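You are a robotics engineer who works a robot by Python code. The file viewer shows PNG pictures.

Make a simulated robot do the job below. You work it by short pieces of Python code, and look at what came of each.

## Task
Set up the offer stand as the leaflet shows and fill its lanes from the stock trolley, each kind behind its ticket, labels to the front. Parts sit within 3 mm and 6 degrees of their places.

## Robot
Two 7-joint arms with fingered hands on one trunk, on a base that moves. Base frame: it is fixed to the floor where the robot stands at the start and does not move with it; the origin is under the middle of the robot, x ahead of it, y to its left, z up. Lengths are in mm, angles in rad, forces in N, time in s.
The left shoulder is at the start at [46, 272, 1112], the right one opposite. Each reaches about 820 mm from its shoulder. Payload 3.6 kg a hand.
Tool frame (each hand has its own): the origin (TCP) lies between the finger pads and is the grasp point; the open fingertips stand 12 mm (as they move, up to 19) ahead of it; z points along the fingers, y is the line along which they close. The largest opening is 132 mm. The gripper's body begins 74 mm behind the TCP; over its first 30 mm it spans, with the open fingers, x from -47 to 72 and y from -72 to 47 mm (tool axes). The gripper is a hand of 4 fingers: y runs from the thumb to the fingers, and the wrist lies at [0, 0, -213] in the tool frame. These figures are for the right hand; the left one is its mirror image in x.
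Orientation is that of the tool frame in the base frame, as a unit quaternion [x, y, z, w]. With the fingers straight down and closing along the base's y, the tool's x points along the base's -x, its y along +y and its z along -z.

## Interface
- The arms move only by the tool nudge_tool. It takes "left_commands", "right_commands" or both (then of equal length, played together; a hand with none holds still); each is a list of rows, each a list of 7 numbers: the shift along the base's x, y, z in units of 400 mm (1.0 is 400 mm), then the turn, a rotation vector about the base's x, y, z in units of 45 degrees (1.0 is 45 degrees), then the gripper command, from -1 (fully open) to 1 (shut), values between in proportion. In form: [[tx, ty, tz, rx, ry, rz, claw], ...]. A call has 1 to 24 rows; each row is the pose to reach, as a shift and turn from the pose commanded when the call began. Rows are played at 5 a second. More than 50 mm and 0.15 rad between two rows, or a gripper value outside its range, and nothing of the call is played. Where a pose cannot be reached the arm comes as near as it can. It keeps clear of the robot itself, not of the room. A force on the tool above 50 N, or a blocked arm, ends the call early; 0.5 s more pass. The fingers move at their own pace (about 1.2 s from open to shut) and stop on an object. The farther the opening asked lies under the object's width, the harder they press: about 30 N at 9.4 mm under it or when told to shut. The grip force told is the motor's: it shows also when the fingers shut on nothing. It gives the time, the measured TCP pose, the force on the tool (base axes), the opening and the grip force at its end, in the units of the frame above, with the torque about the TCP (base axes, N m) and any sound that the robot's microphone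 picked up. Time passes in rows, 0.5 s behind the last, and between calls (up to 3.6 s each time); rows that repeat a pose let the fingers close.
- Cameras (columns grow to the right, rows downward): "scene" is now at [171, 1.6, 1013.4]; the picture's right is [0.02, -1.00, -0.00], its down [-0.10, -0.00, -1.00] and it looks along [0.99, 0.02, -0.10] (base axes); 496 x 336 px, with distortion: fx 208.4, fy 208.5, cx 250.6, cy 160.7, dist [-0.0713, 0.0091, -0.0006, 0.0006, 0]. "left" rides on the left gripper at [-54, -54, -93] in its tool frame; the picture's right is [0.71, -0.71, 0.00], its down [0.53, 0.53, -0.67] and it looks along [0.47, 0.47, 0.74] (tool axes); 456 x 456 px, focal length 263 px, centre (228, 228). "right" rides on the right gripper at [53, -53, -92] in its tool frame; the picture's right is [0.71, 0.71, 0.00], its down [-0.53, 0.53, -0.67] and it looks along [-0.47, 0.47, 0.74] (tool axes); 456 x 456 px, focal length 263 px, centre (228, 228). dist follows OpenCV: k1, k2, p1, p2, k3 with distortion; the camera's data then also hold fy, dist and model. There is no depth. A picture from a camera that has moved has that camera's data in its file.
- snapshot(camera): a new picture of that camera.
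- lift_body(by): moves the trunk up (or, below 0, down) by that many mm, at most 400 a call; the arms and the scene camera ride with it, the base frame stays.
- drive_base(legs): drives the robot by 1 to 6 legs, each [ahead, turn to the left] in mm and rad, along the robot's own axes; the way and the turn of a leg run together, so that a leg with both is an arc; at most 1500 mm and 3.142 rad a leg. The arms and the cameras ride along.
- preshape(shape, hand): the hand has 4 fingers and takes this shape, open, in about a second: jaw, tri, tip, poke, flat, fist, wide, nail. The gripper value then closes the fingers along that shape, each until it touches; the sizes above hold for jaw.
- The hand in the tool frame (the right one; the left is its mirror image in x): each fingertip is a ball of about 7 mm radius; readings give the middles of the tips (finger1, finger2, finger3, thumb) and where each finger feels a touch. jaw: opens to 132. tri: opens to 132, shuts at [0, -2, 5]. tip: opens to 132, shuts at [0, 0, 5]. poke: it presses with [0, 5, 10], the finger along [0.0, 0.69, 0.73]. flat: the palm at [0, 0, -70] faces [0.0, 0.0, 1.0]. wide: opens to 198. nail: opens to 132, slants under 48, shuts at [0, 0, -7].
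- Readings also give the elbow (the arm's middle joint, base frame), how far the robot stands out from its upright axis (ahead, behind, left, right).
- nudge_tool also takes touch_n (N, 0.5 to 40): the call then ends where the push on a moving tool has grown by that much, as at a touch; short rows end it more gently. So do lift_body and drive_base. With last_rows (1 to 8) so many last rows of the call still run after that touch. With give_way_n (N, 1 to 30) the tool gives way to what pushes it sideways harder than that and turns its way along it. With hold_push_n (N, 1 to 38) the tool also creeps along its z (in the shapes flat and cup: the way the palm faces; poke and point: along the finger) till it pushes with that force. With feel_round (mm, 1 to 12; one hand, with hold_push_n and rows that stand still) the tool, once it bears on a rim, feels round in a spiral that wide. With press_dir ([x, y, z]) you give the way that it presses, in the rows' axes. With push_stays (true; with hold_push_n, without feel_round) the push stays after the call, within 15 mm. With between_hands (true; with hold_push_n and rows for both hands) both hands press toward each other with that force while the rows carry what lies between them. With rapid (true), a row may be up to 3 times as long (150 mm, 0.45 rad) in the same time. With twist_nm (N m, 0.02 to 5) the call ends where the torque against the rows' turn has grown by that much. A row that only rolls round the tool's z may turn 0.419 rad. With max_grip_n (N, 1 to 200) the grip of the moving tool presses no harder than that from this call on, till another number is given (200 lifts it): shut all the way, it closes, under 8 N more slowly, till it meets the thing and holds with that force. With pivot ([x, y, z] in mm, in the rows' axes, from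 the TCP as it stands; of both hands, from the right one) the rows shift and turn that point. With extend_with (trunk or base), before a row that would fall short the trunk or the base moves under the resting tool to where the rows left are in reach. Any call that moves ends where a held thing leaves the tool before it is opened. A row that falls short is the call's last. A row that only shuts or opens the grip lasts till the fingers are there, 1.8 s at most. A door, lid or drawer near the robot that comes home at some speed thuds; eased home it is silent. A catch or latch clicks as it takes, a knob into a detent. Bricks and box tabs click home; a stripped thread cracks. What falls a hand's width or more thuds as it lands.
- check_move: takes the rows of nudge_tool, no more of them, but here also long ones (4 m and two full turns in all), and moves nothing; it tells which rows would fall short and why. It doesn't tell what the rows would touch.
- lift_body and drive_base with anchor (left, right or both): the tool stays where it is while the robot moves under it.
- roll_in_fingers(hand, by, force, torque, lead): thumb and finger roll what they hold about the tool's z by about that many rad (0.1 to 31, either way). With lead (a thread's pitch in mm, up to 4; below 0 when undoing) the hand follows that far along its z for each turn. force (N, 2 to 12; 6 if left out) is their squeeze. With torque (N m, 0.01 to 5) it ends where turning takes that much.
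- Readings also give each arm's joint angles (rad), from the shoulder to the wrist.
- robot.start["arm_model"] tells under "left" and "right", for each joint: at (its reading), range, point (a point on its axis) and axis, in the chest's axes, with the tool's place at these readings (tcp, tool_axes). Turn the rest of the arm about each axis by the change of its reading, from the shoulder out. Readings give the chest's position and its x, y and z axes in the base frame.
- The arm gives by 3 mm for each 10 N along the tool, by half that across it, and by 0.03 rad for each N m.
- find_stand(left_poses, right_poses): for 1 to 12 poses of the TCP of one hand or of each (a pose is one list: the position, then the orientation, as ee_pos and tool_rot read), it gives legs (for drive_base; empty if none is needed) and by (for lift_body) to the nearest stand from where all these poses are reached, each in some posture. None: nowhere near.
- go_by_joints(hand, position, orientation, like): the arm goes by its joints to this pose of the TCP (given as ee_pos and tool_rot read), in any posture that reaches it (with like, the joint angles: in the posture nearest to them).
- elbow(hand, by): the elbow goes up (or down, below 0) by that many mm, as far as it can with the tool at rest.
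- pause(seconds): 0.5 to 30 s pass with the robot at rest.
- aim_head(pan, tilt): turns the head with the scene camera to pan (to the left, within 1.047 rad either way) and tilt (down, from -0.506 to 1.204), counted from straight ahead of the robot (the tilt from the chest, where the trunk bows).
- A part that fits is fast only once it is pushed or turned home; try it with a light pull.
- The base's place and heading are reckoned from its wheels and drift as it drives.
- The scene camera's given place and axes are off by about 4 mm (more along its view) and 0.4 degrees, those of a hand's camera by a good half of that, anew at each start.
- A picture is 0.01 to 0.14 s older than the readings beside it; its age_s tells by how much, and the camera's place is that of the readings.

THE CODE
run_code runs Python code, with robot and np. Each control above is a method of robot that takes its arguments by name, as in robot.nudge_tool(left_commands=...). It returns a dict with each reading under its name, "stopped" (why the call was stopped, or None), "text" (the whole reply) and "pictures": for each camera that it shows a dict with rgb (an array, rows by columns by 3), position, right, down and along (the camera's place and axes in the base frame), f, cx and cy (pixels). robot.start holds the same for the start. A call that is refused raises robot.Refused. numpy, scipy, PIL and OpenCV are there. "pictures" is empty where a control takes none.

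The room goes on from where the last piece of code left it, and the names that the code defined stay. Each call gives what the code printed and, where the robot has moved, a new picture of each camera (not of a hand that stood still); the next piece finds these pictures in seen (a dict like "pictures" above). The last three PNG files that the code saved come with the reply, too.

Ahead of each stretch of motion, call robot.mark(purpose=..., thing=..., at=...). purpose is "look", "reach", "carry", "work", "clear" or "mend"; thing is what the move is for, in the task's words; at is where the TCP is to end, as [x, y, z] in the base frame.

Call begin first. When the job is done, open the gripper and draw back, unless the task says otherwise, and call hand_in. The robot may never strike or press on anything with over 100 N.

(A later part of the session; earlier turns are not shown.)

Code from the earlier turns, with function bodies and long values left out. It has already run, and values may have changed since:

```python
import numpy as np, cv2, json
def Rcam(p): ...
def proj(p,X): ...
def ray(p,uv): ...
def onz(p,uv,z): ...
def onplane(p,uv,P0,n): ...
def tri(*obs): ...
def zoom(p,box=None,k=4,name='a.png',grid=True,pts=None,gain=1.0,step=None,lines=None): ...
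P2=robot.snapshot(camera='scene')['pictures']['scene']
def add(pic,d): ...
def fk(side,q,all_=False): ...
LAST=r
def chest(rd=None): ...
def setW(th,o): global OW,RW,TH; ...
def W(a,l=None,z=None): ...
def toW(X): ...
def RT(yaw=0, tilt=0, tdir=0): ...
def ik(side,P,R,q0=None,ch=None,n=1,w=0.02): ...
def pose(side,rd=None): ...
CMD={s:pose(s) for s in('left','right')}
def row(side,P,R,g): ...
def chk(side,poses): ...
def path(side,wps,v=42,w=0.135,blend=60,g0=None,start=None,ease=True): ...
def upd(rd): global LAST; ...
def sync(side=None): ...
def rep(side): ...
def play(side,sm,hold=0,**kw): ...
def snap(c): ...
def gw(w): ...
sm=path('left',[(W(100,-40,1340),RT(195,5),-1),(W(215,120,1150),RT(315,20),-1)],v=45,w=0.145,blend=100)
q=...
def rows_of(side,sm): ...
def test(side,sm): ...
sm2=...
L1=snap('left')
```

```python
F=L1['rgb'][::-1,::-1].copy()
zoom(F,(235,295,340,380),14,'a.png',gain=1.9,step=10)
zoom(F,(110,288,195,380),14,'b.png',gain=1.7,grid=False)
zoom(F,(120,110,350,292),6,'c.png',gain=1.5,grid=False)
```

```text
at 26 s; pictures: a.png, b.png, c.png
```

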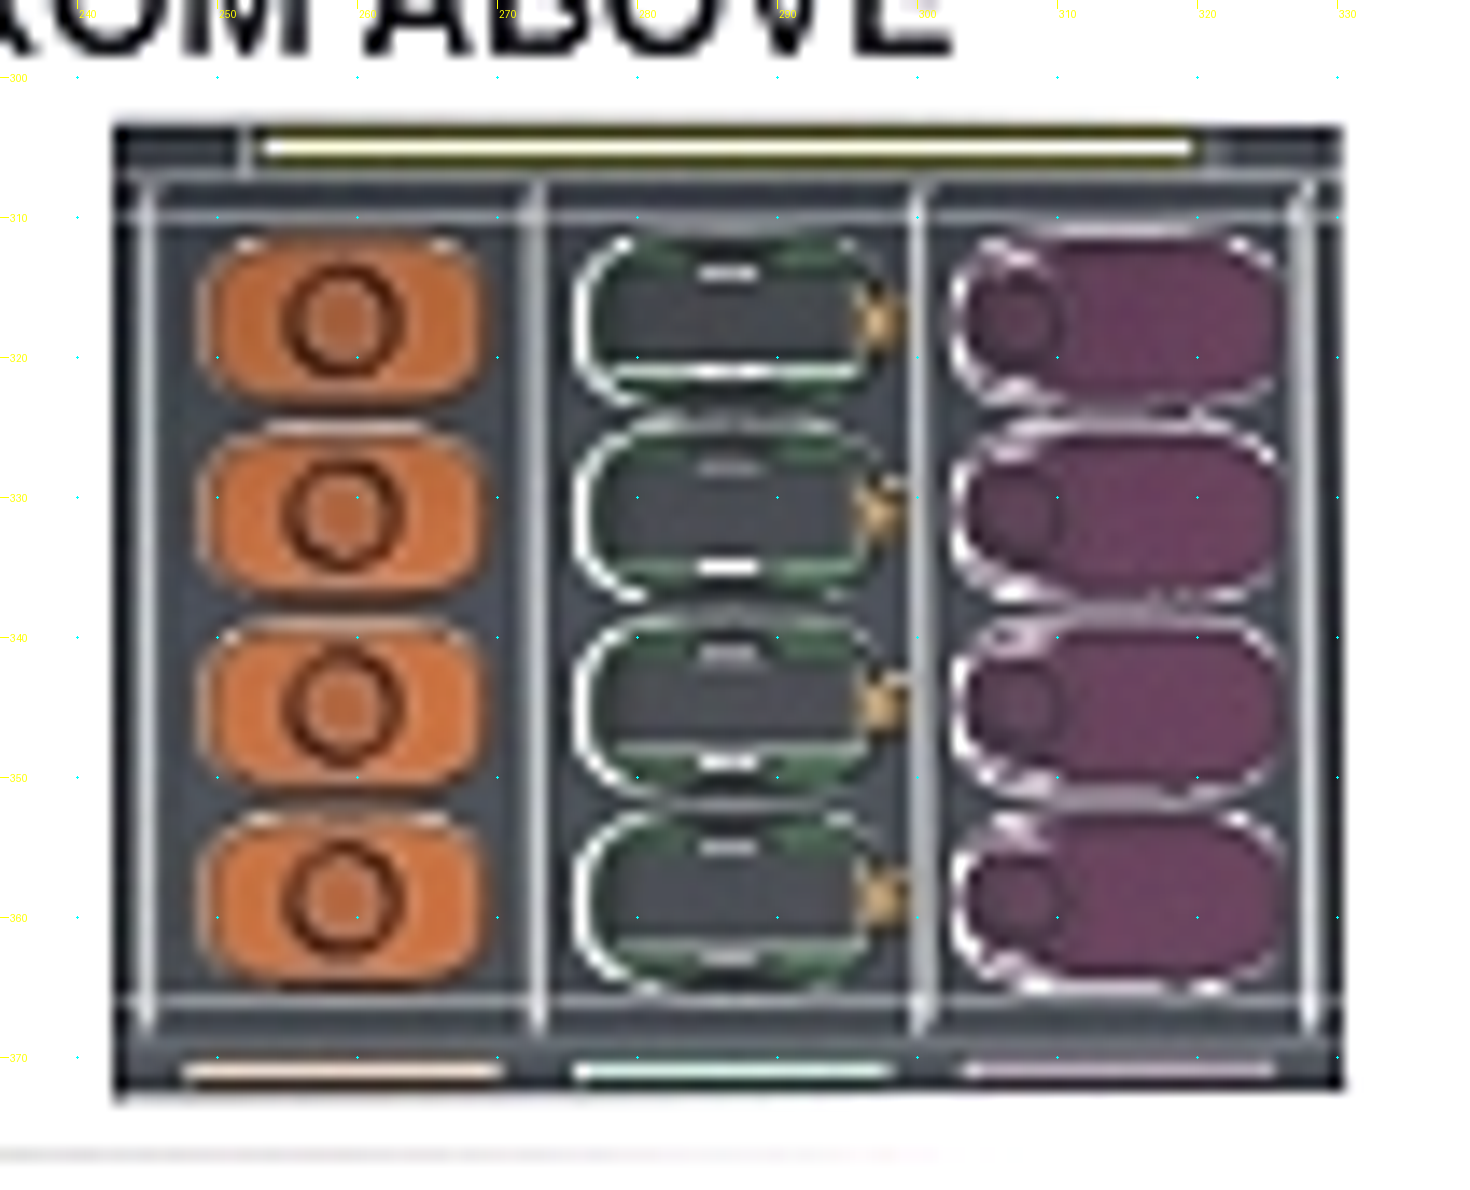

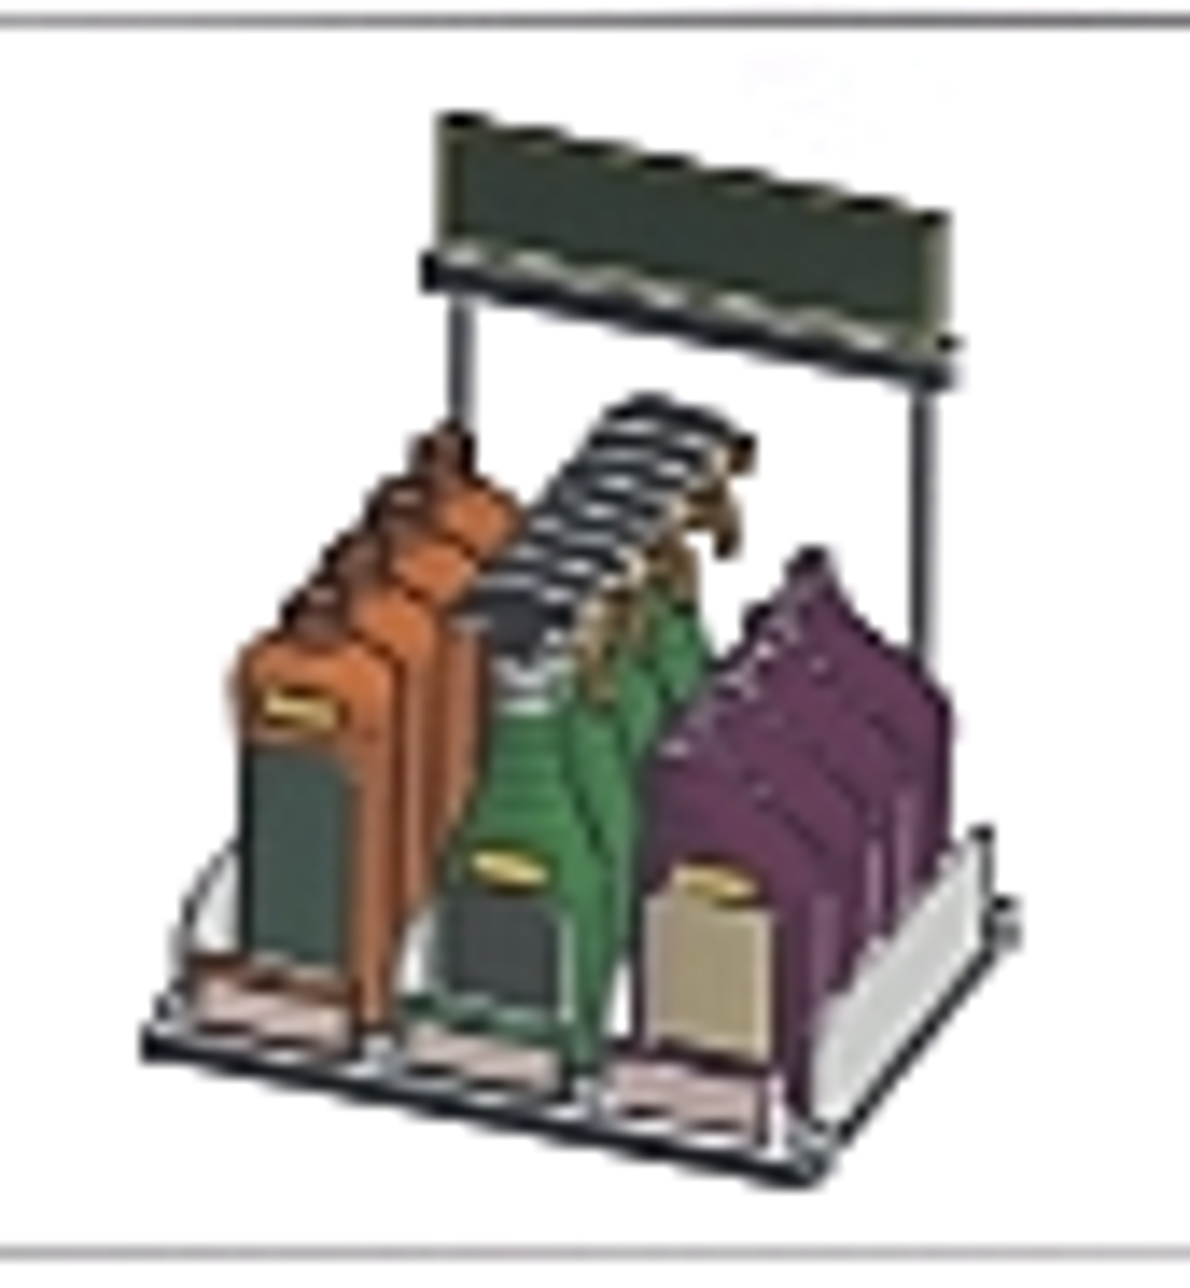

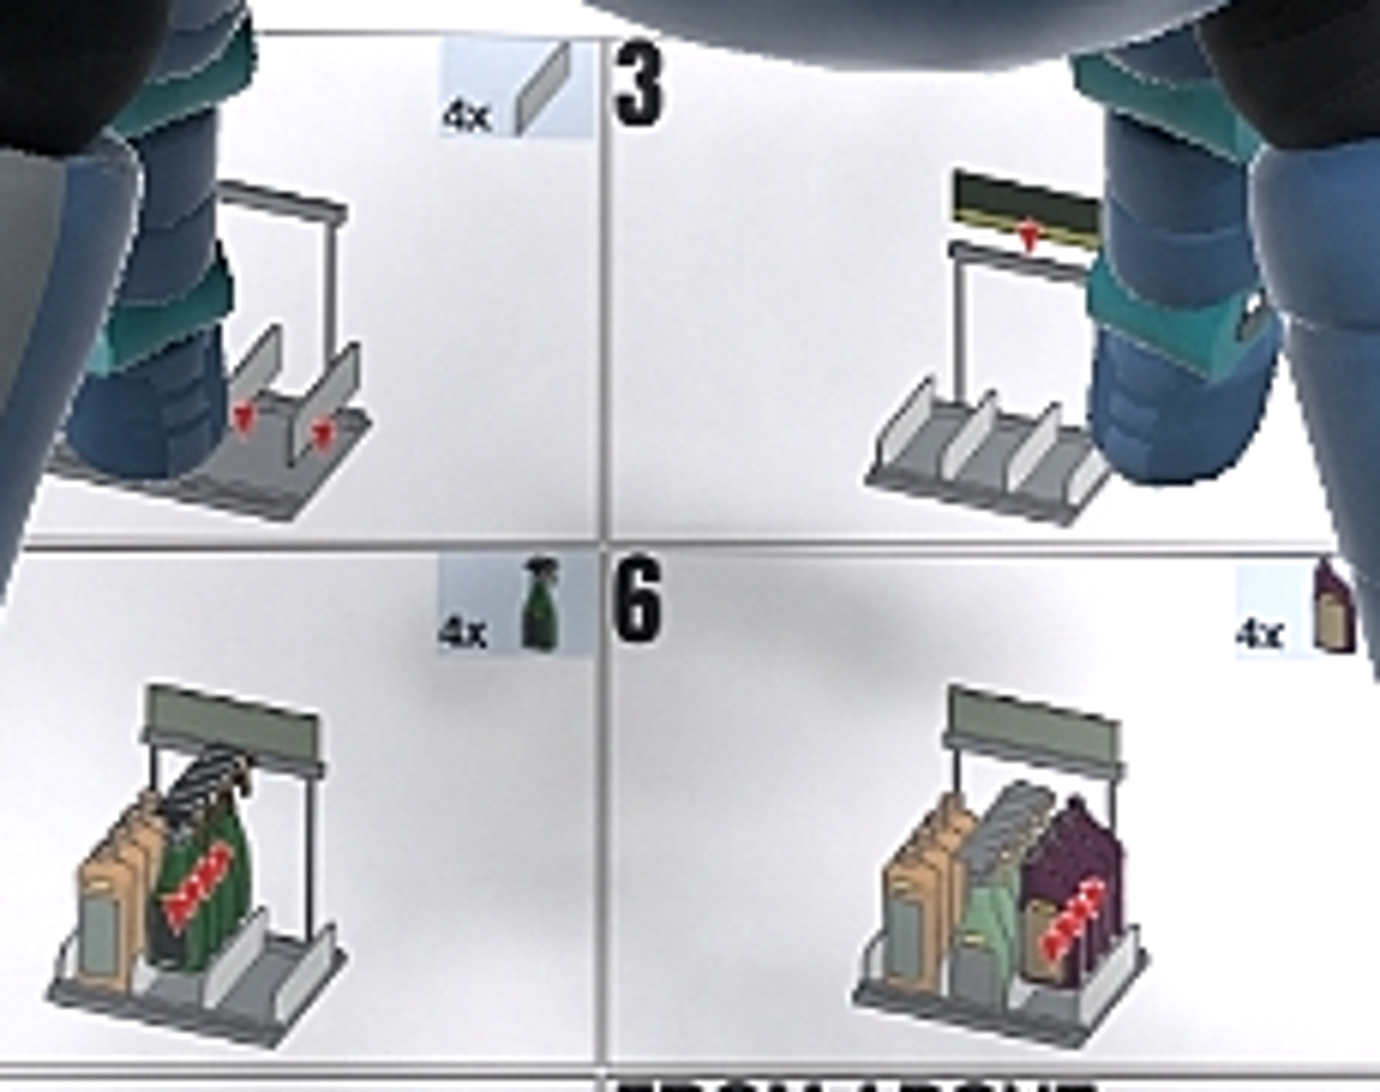

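```python
for uv in [(50,196.3),(20,195),(90,198),(9.5,198),(22,213.5),(112,217.3)]:
    print(uv,toW(onplane(P2,uv,W(94,0,0),RW[:,0])))
robot.mark(purpose="reach",thing="divider",at=W(94,197,908).tolist())
sm=path('left',[(W(110,190,1070),RT(315,5),0.3),(W(94,197,975),RT(315,0),gw(28))],v=35,blend=60)
test('left',sm)
play('left',sm,hold=1)
L2=snap('left');S2=snap('scene')
print(LAST['left_fingertips'])
zoom(L2,None,3,'a.png',gain=1.3)
zoom(S2,(0,40,170,250),6,'b.png',gain=1.4)
```

```text
(50, 196.3) [ 94.  199.7 932.1]
(20, 195) [ 94.  273.4 932.3]
(90, 198) [ 94.  107.8 931.5]
(9.5, 198) [ 94.  308.1 921.8]
(22, 213.5) [ 94.  311.2 872.4]
(112, 217.3) [ 94.   82.9 874.9]
8 rows: every row is in reach
left t 28.0 W [ 94.5 197.  974.9] err [ 0.5 -0.  -0.1] rot [-0.004, -0.001, 0.002] F [-0.1 -0.2  0.6] T [-0.02, 0.01, -0.05] w 32.2 gf 15.0 stop None
   q [1.855, 1.292, -2.251, 1.703, -1.173, 0.946, 2.824] elbow [-134.1  284.2 1344.7]
   ! left joints allow a turn about the tool's z of: [5.934, -0.175]
[[-11.4, -0.8, 0.9], [0.2, 13.0, 1.5], [12.1, 0.0, 1.7], [0.4, -20.0, 2.1]]
at 28 s; pictures: scene, left, a.png, b.png
```

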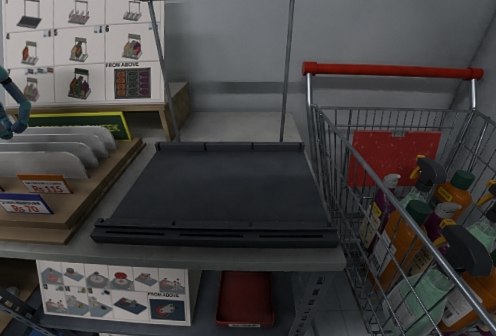

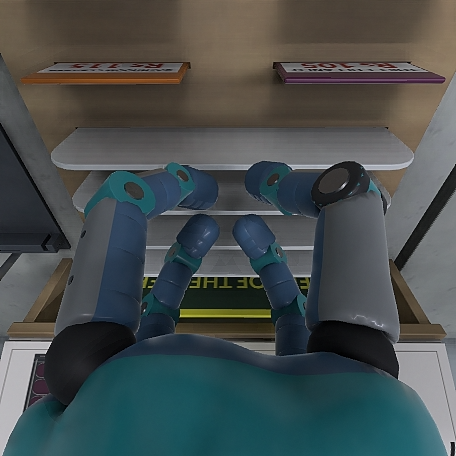

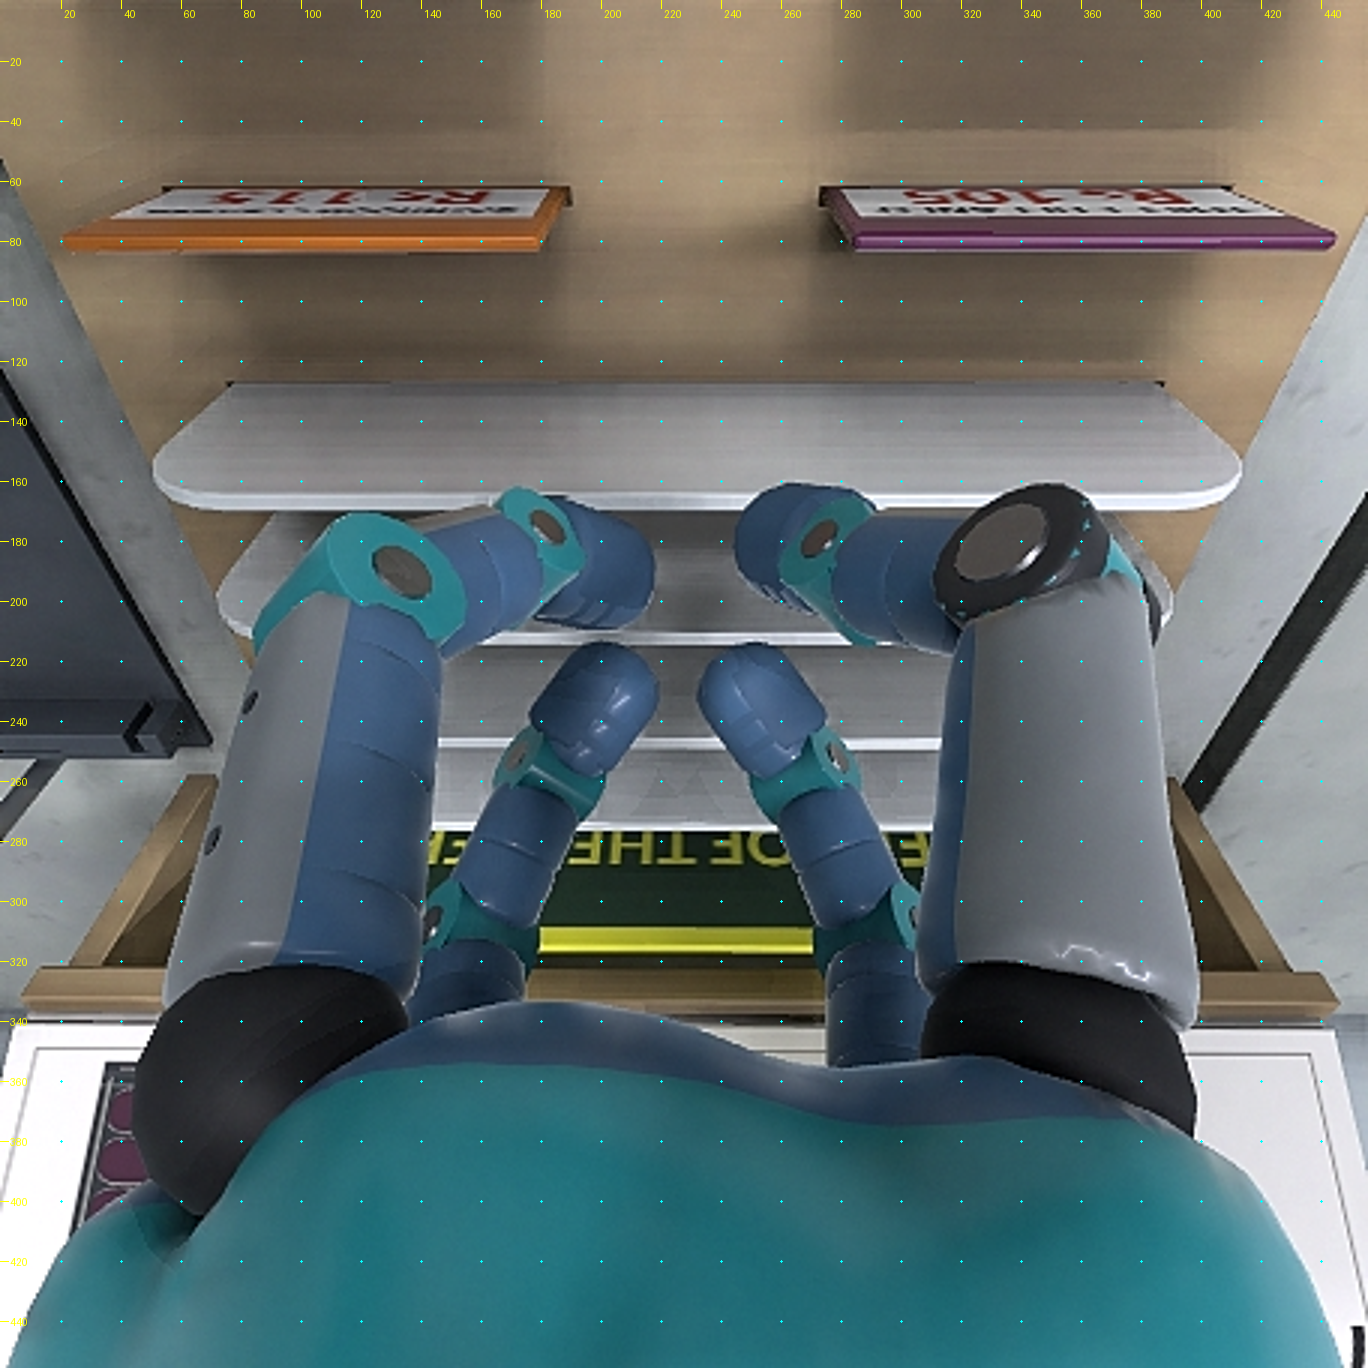

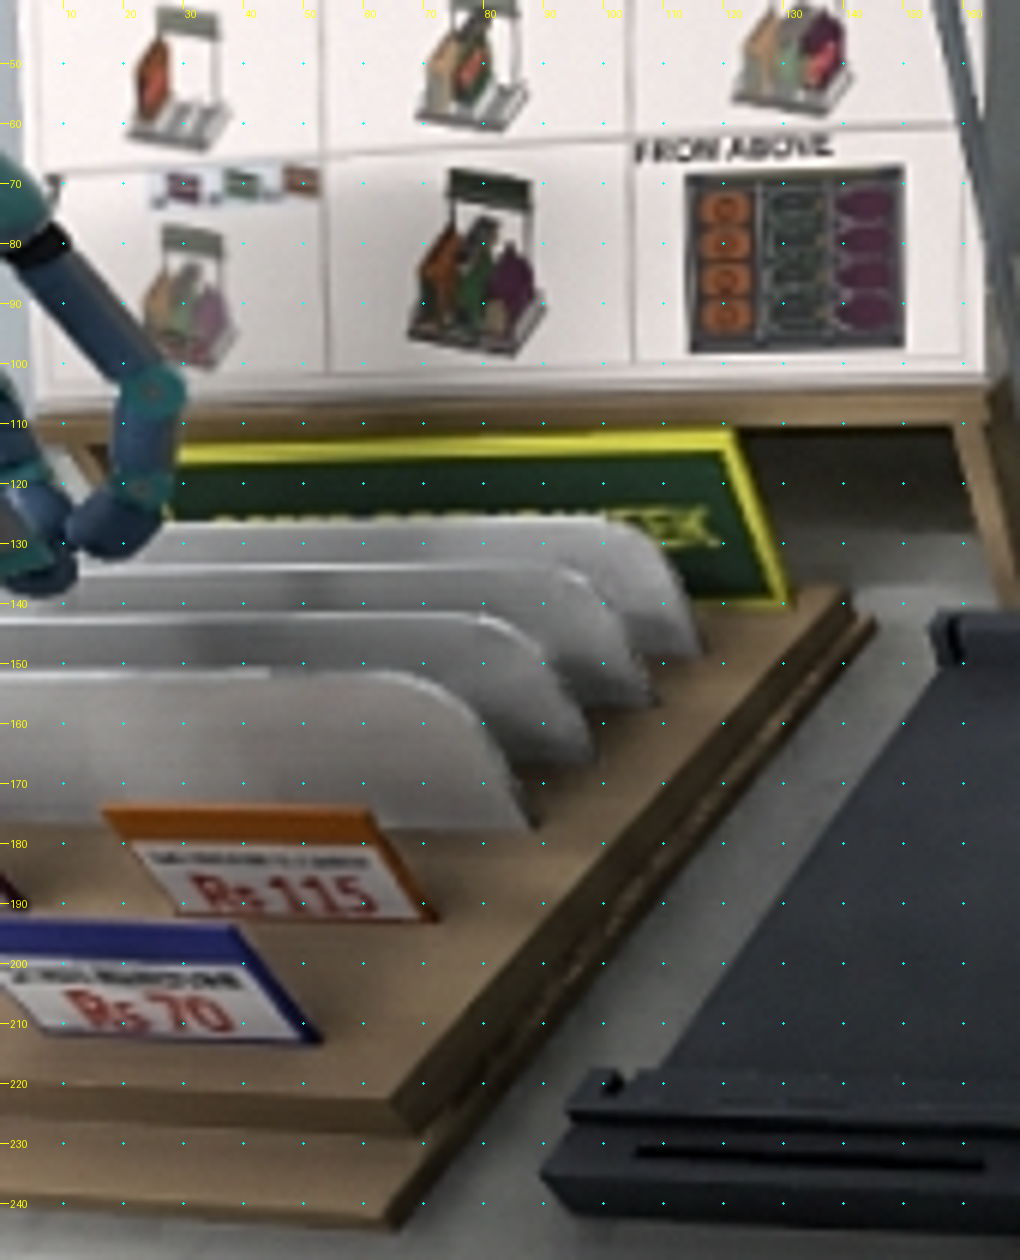

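```python
rd=robot.snapshot(camera='left');print(rd['text'])
L2b=snap('left');S2b=snap('scene')
zoom(L2b,(40,100,420,340),4,'a.png',gain=1.3)
zoom(S2b,(0,40,100,180),9,'b.png',gain=1.6)
```

```text
taken
at 28 s; pictures: a.png, b.png
```

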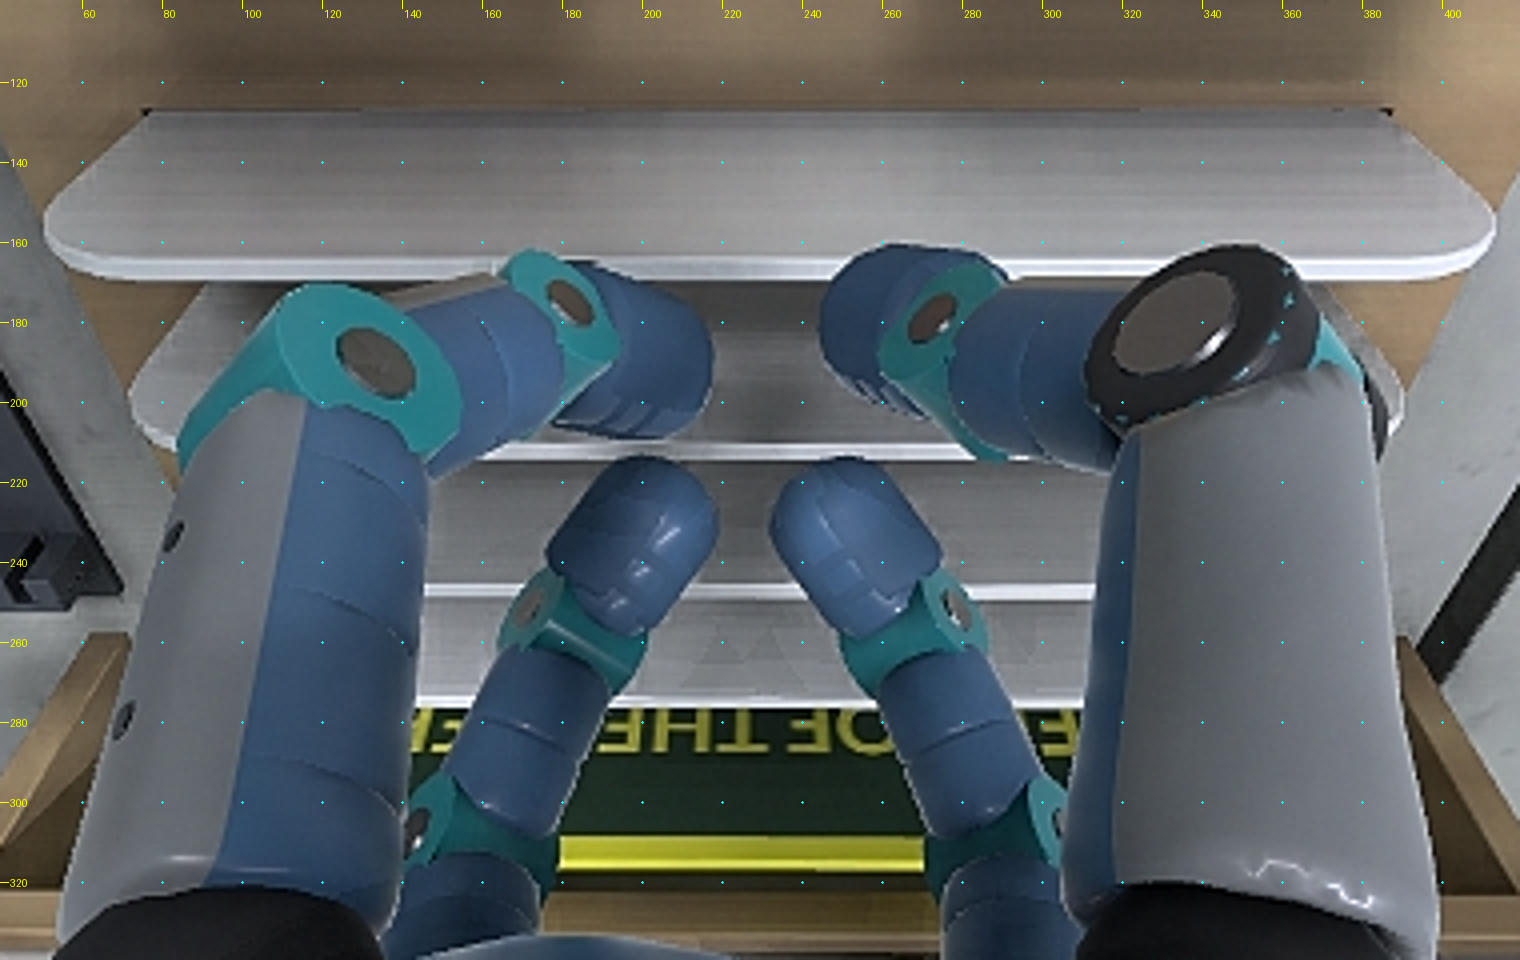

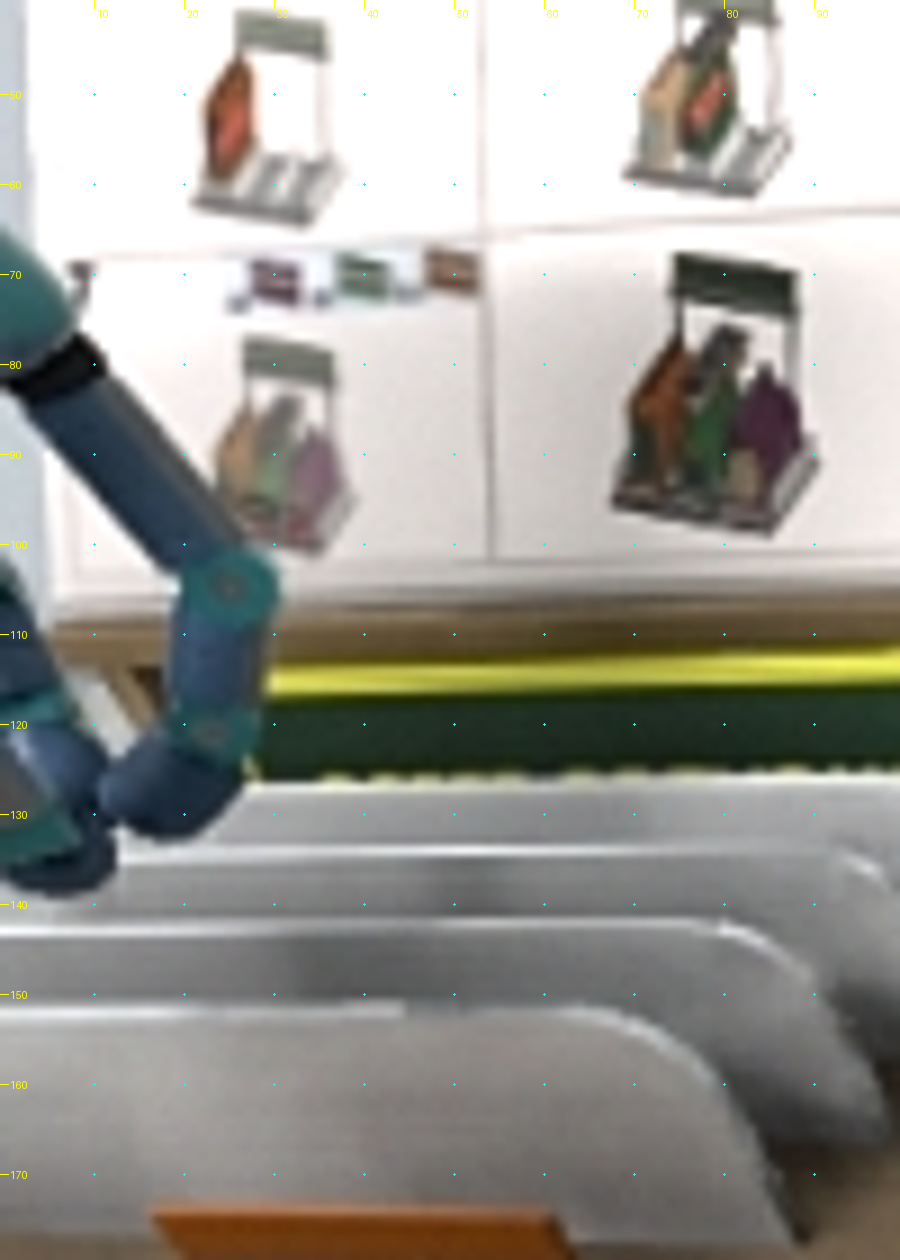

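```python
print(LAST['text'])
upd(robot.pause(seconds=0.5));print(LAST['text'])
```

```text
clock: 28.0
left_ee_pos: [774.7, -90.3, 974.9]
left_tool_rot: [0.851, 0.526, 0.0, 0.002]
left_contact_force: [0.0, -0.2, 0.6]
left_ft_torque: [-0.02, 0.0, -0.05]
left_grip_width: 32.2
left_grasp_force: 15.0
left_shape: jaw
left_fingertips: [[-11.4, -0.8, 0.9], [0.2, 13.0, 1.5], [12.1, 0.0, 1.7], [0.4, -20.0, 2.1]]
left_joint angles: [1.855, 1.292, -2.251, 1.703, -1.173, 0.946, 2.824]
left_elbow: [530.3, -79.4, 1344.7]
right_ee_pos: [952.0, -808.0, 1345.4]
right_tool_rot: [-0.168, 0.986, 0.001, -0.001]
right_contact_force: [0.7, 0.4, 0.5]
right_ft_torque: [0.0, -0.01, -0.01]
right_grip_width: 131.9
right_grasp_force: 0.1
right_shape: jaw
right_fingertips: [[71.9, -0.5, 4.7], [-0.1, 71.8, 5.8], [-71.3, 0.3, 4.4], [-0.2, -72.6, 5.5]]
right_joint angles: [2.171, 1.344, -1.433, 1.553, -0.963, 2.009, 2.356]
right_elbow: [817.1, -1028.5, 1424.9]
left joints allow a turn about the tool's z of: [5.934, -0.175]
trunk travel left (down, up): [-494.0, 182.0]
robot x, y, heading: [478.9, -633.2, 0.335]
stands out: [509.0, 258.0, 579.0, 557.0]
chest position: [483.9, -630.5, 1216.3]
chest axes: [[0.9435, 0.3311, -0.0118], [-0.3311, 0.9436, 0.0], [0.0112, 0.0039, 0.9999]]
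head pan, tilt: [-0.002, 0.6]
clock: 28.5
left_ee_pos: [774.8, -90.4, 974.9]
left_tool_rot: [0.851, 0.526, -0.001, 0.001]
left_contact_force: [0.2, -0.2, -0.8]
left_mean force: [0.17, 0.05, -0.15]
left_ft_torque: [-0.04, 0.01, 0.03]
left_grip_width: 27.3
left_grasp_force: 0.1
left_shape: jaw
left_fingertips: [[-19.2, 0.8, 4.3], [-0.1, 19.9, 5.3], [18.7, -0.8, 5.0], [-0.2, -19.2, 5.6]]
left_joint angles: [1.855, 1.292, -2.251, 1.705, -1.173, 0.946, 2.824]
left_elbow: [530.3, -79.4, 1344.7]
right_ee_pos: [952.0, -808.0, 1345.4]
right_tool_rot: [-0.168, 0.986, 0.001, -0.001]
right_contact_force: [0.2, 0.3, 0.3]
right_mean force: [0.22, -0.09, 0.11]
right_ft_torque: [-0.02, 0.0, -0.02]
right_grip_width: 131.9
right_grasp_force: 0.1
right_shape: jaw
right_fingertips: [[71.9, -0.5, 4.7], [-0.1, 71.8, 5.8], [-71.3, 0.3, 4.4], [-0.2, -72.6, 5.5]]
right_joint angles: [2.171, 1.344, -1.433, 1.553, -0.963, 2.009, 2.356]
right_elbow: [817.1, -1028.5, 1424.9]
trunk travel left (down, up): [-494.0, 182.0]
robot x, y, heading: [478.9, -633.2, 0.335]
stands out: [509.0, 259.0, 579.0, 557.0]
chest position: [484.0, -630.4, 1216.2]
chest axes: [[0.9435, 0.3311, -0.0119], [-0.3312, 0.9436, 0.0], [0.0112, 0.004, 0.9999]]
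head pan, tilt: [-0.002, 0.6]
at 28 s; pictures: scene, left
```

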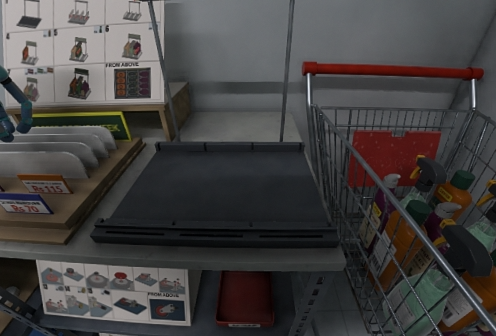

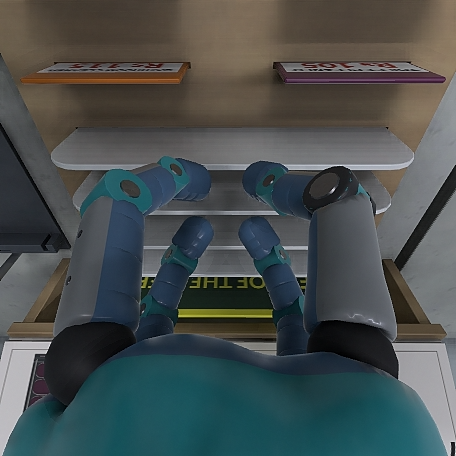

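```python
L2=snap('left');S2=snap('scene')
zoom(L2,(0,40,230,270),6,'a.png',gain=1.3)
zoom(L2,(226,40,456,270),6,'b.png',gain=1.3)
zoom(S2,(0,60,180,250),7,'c.png',gain=1.6)
```

```text
at 28 s; pictures: a.png, b.png, c.png
```

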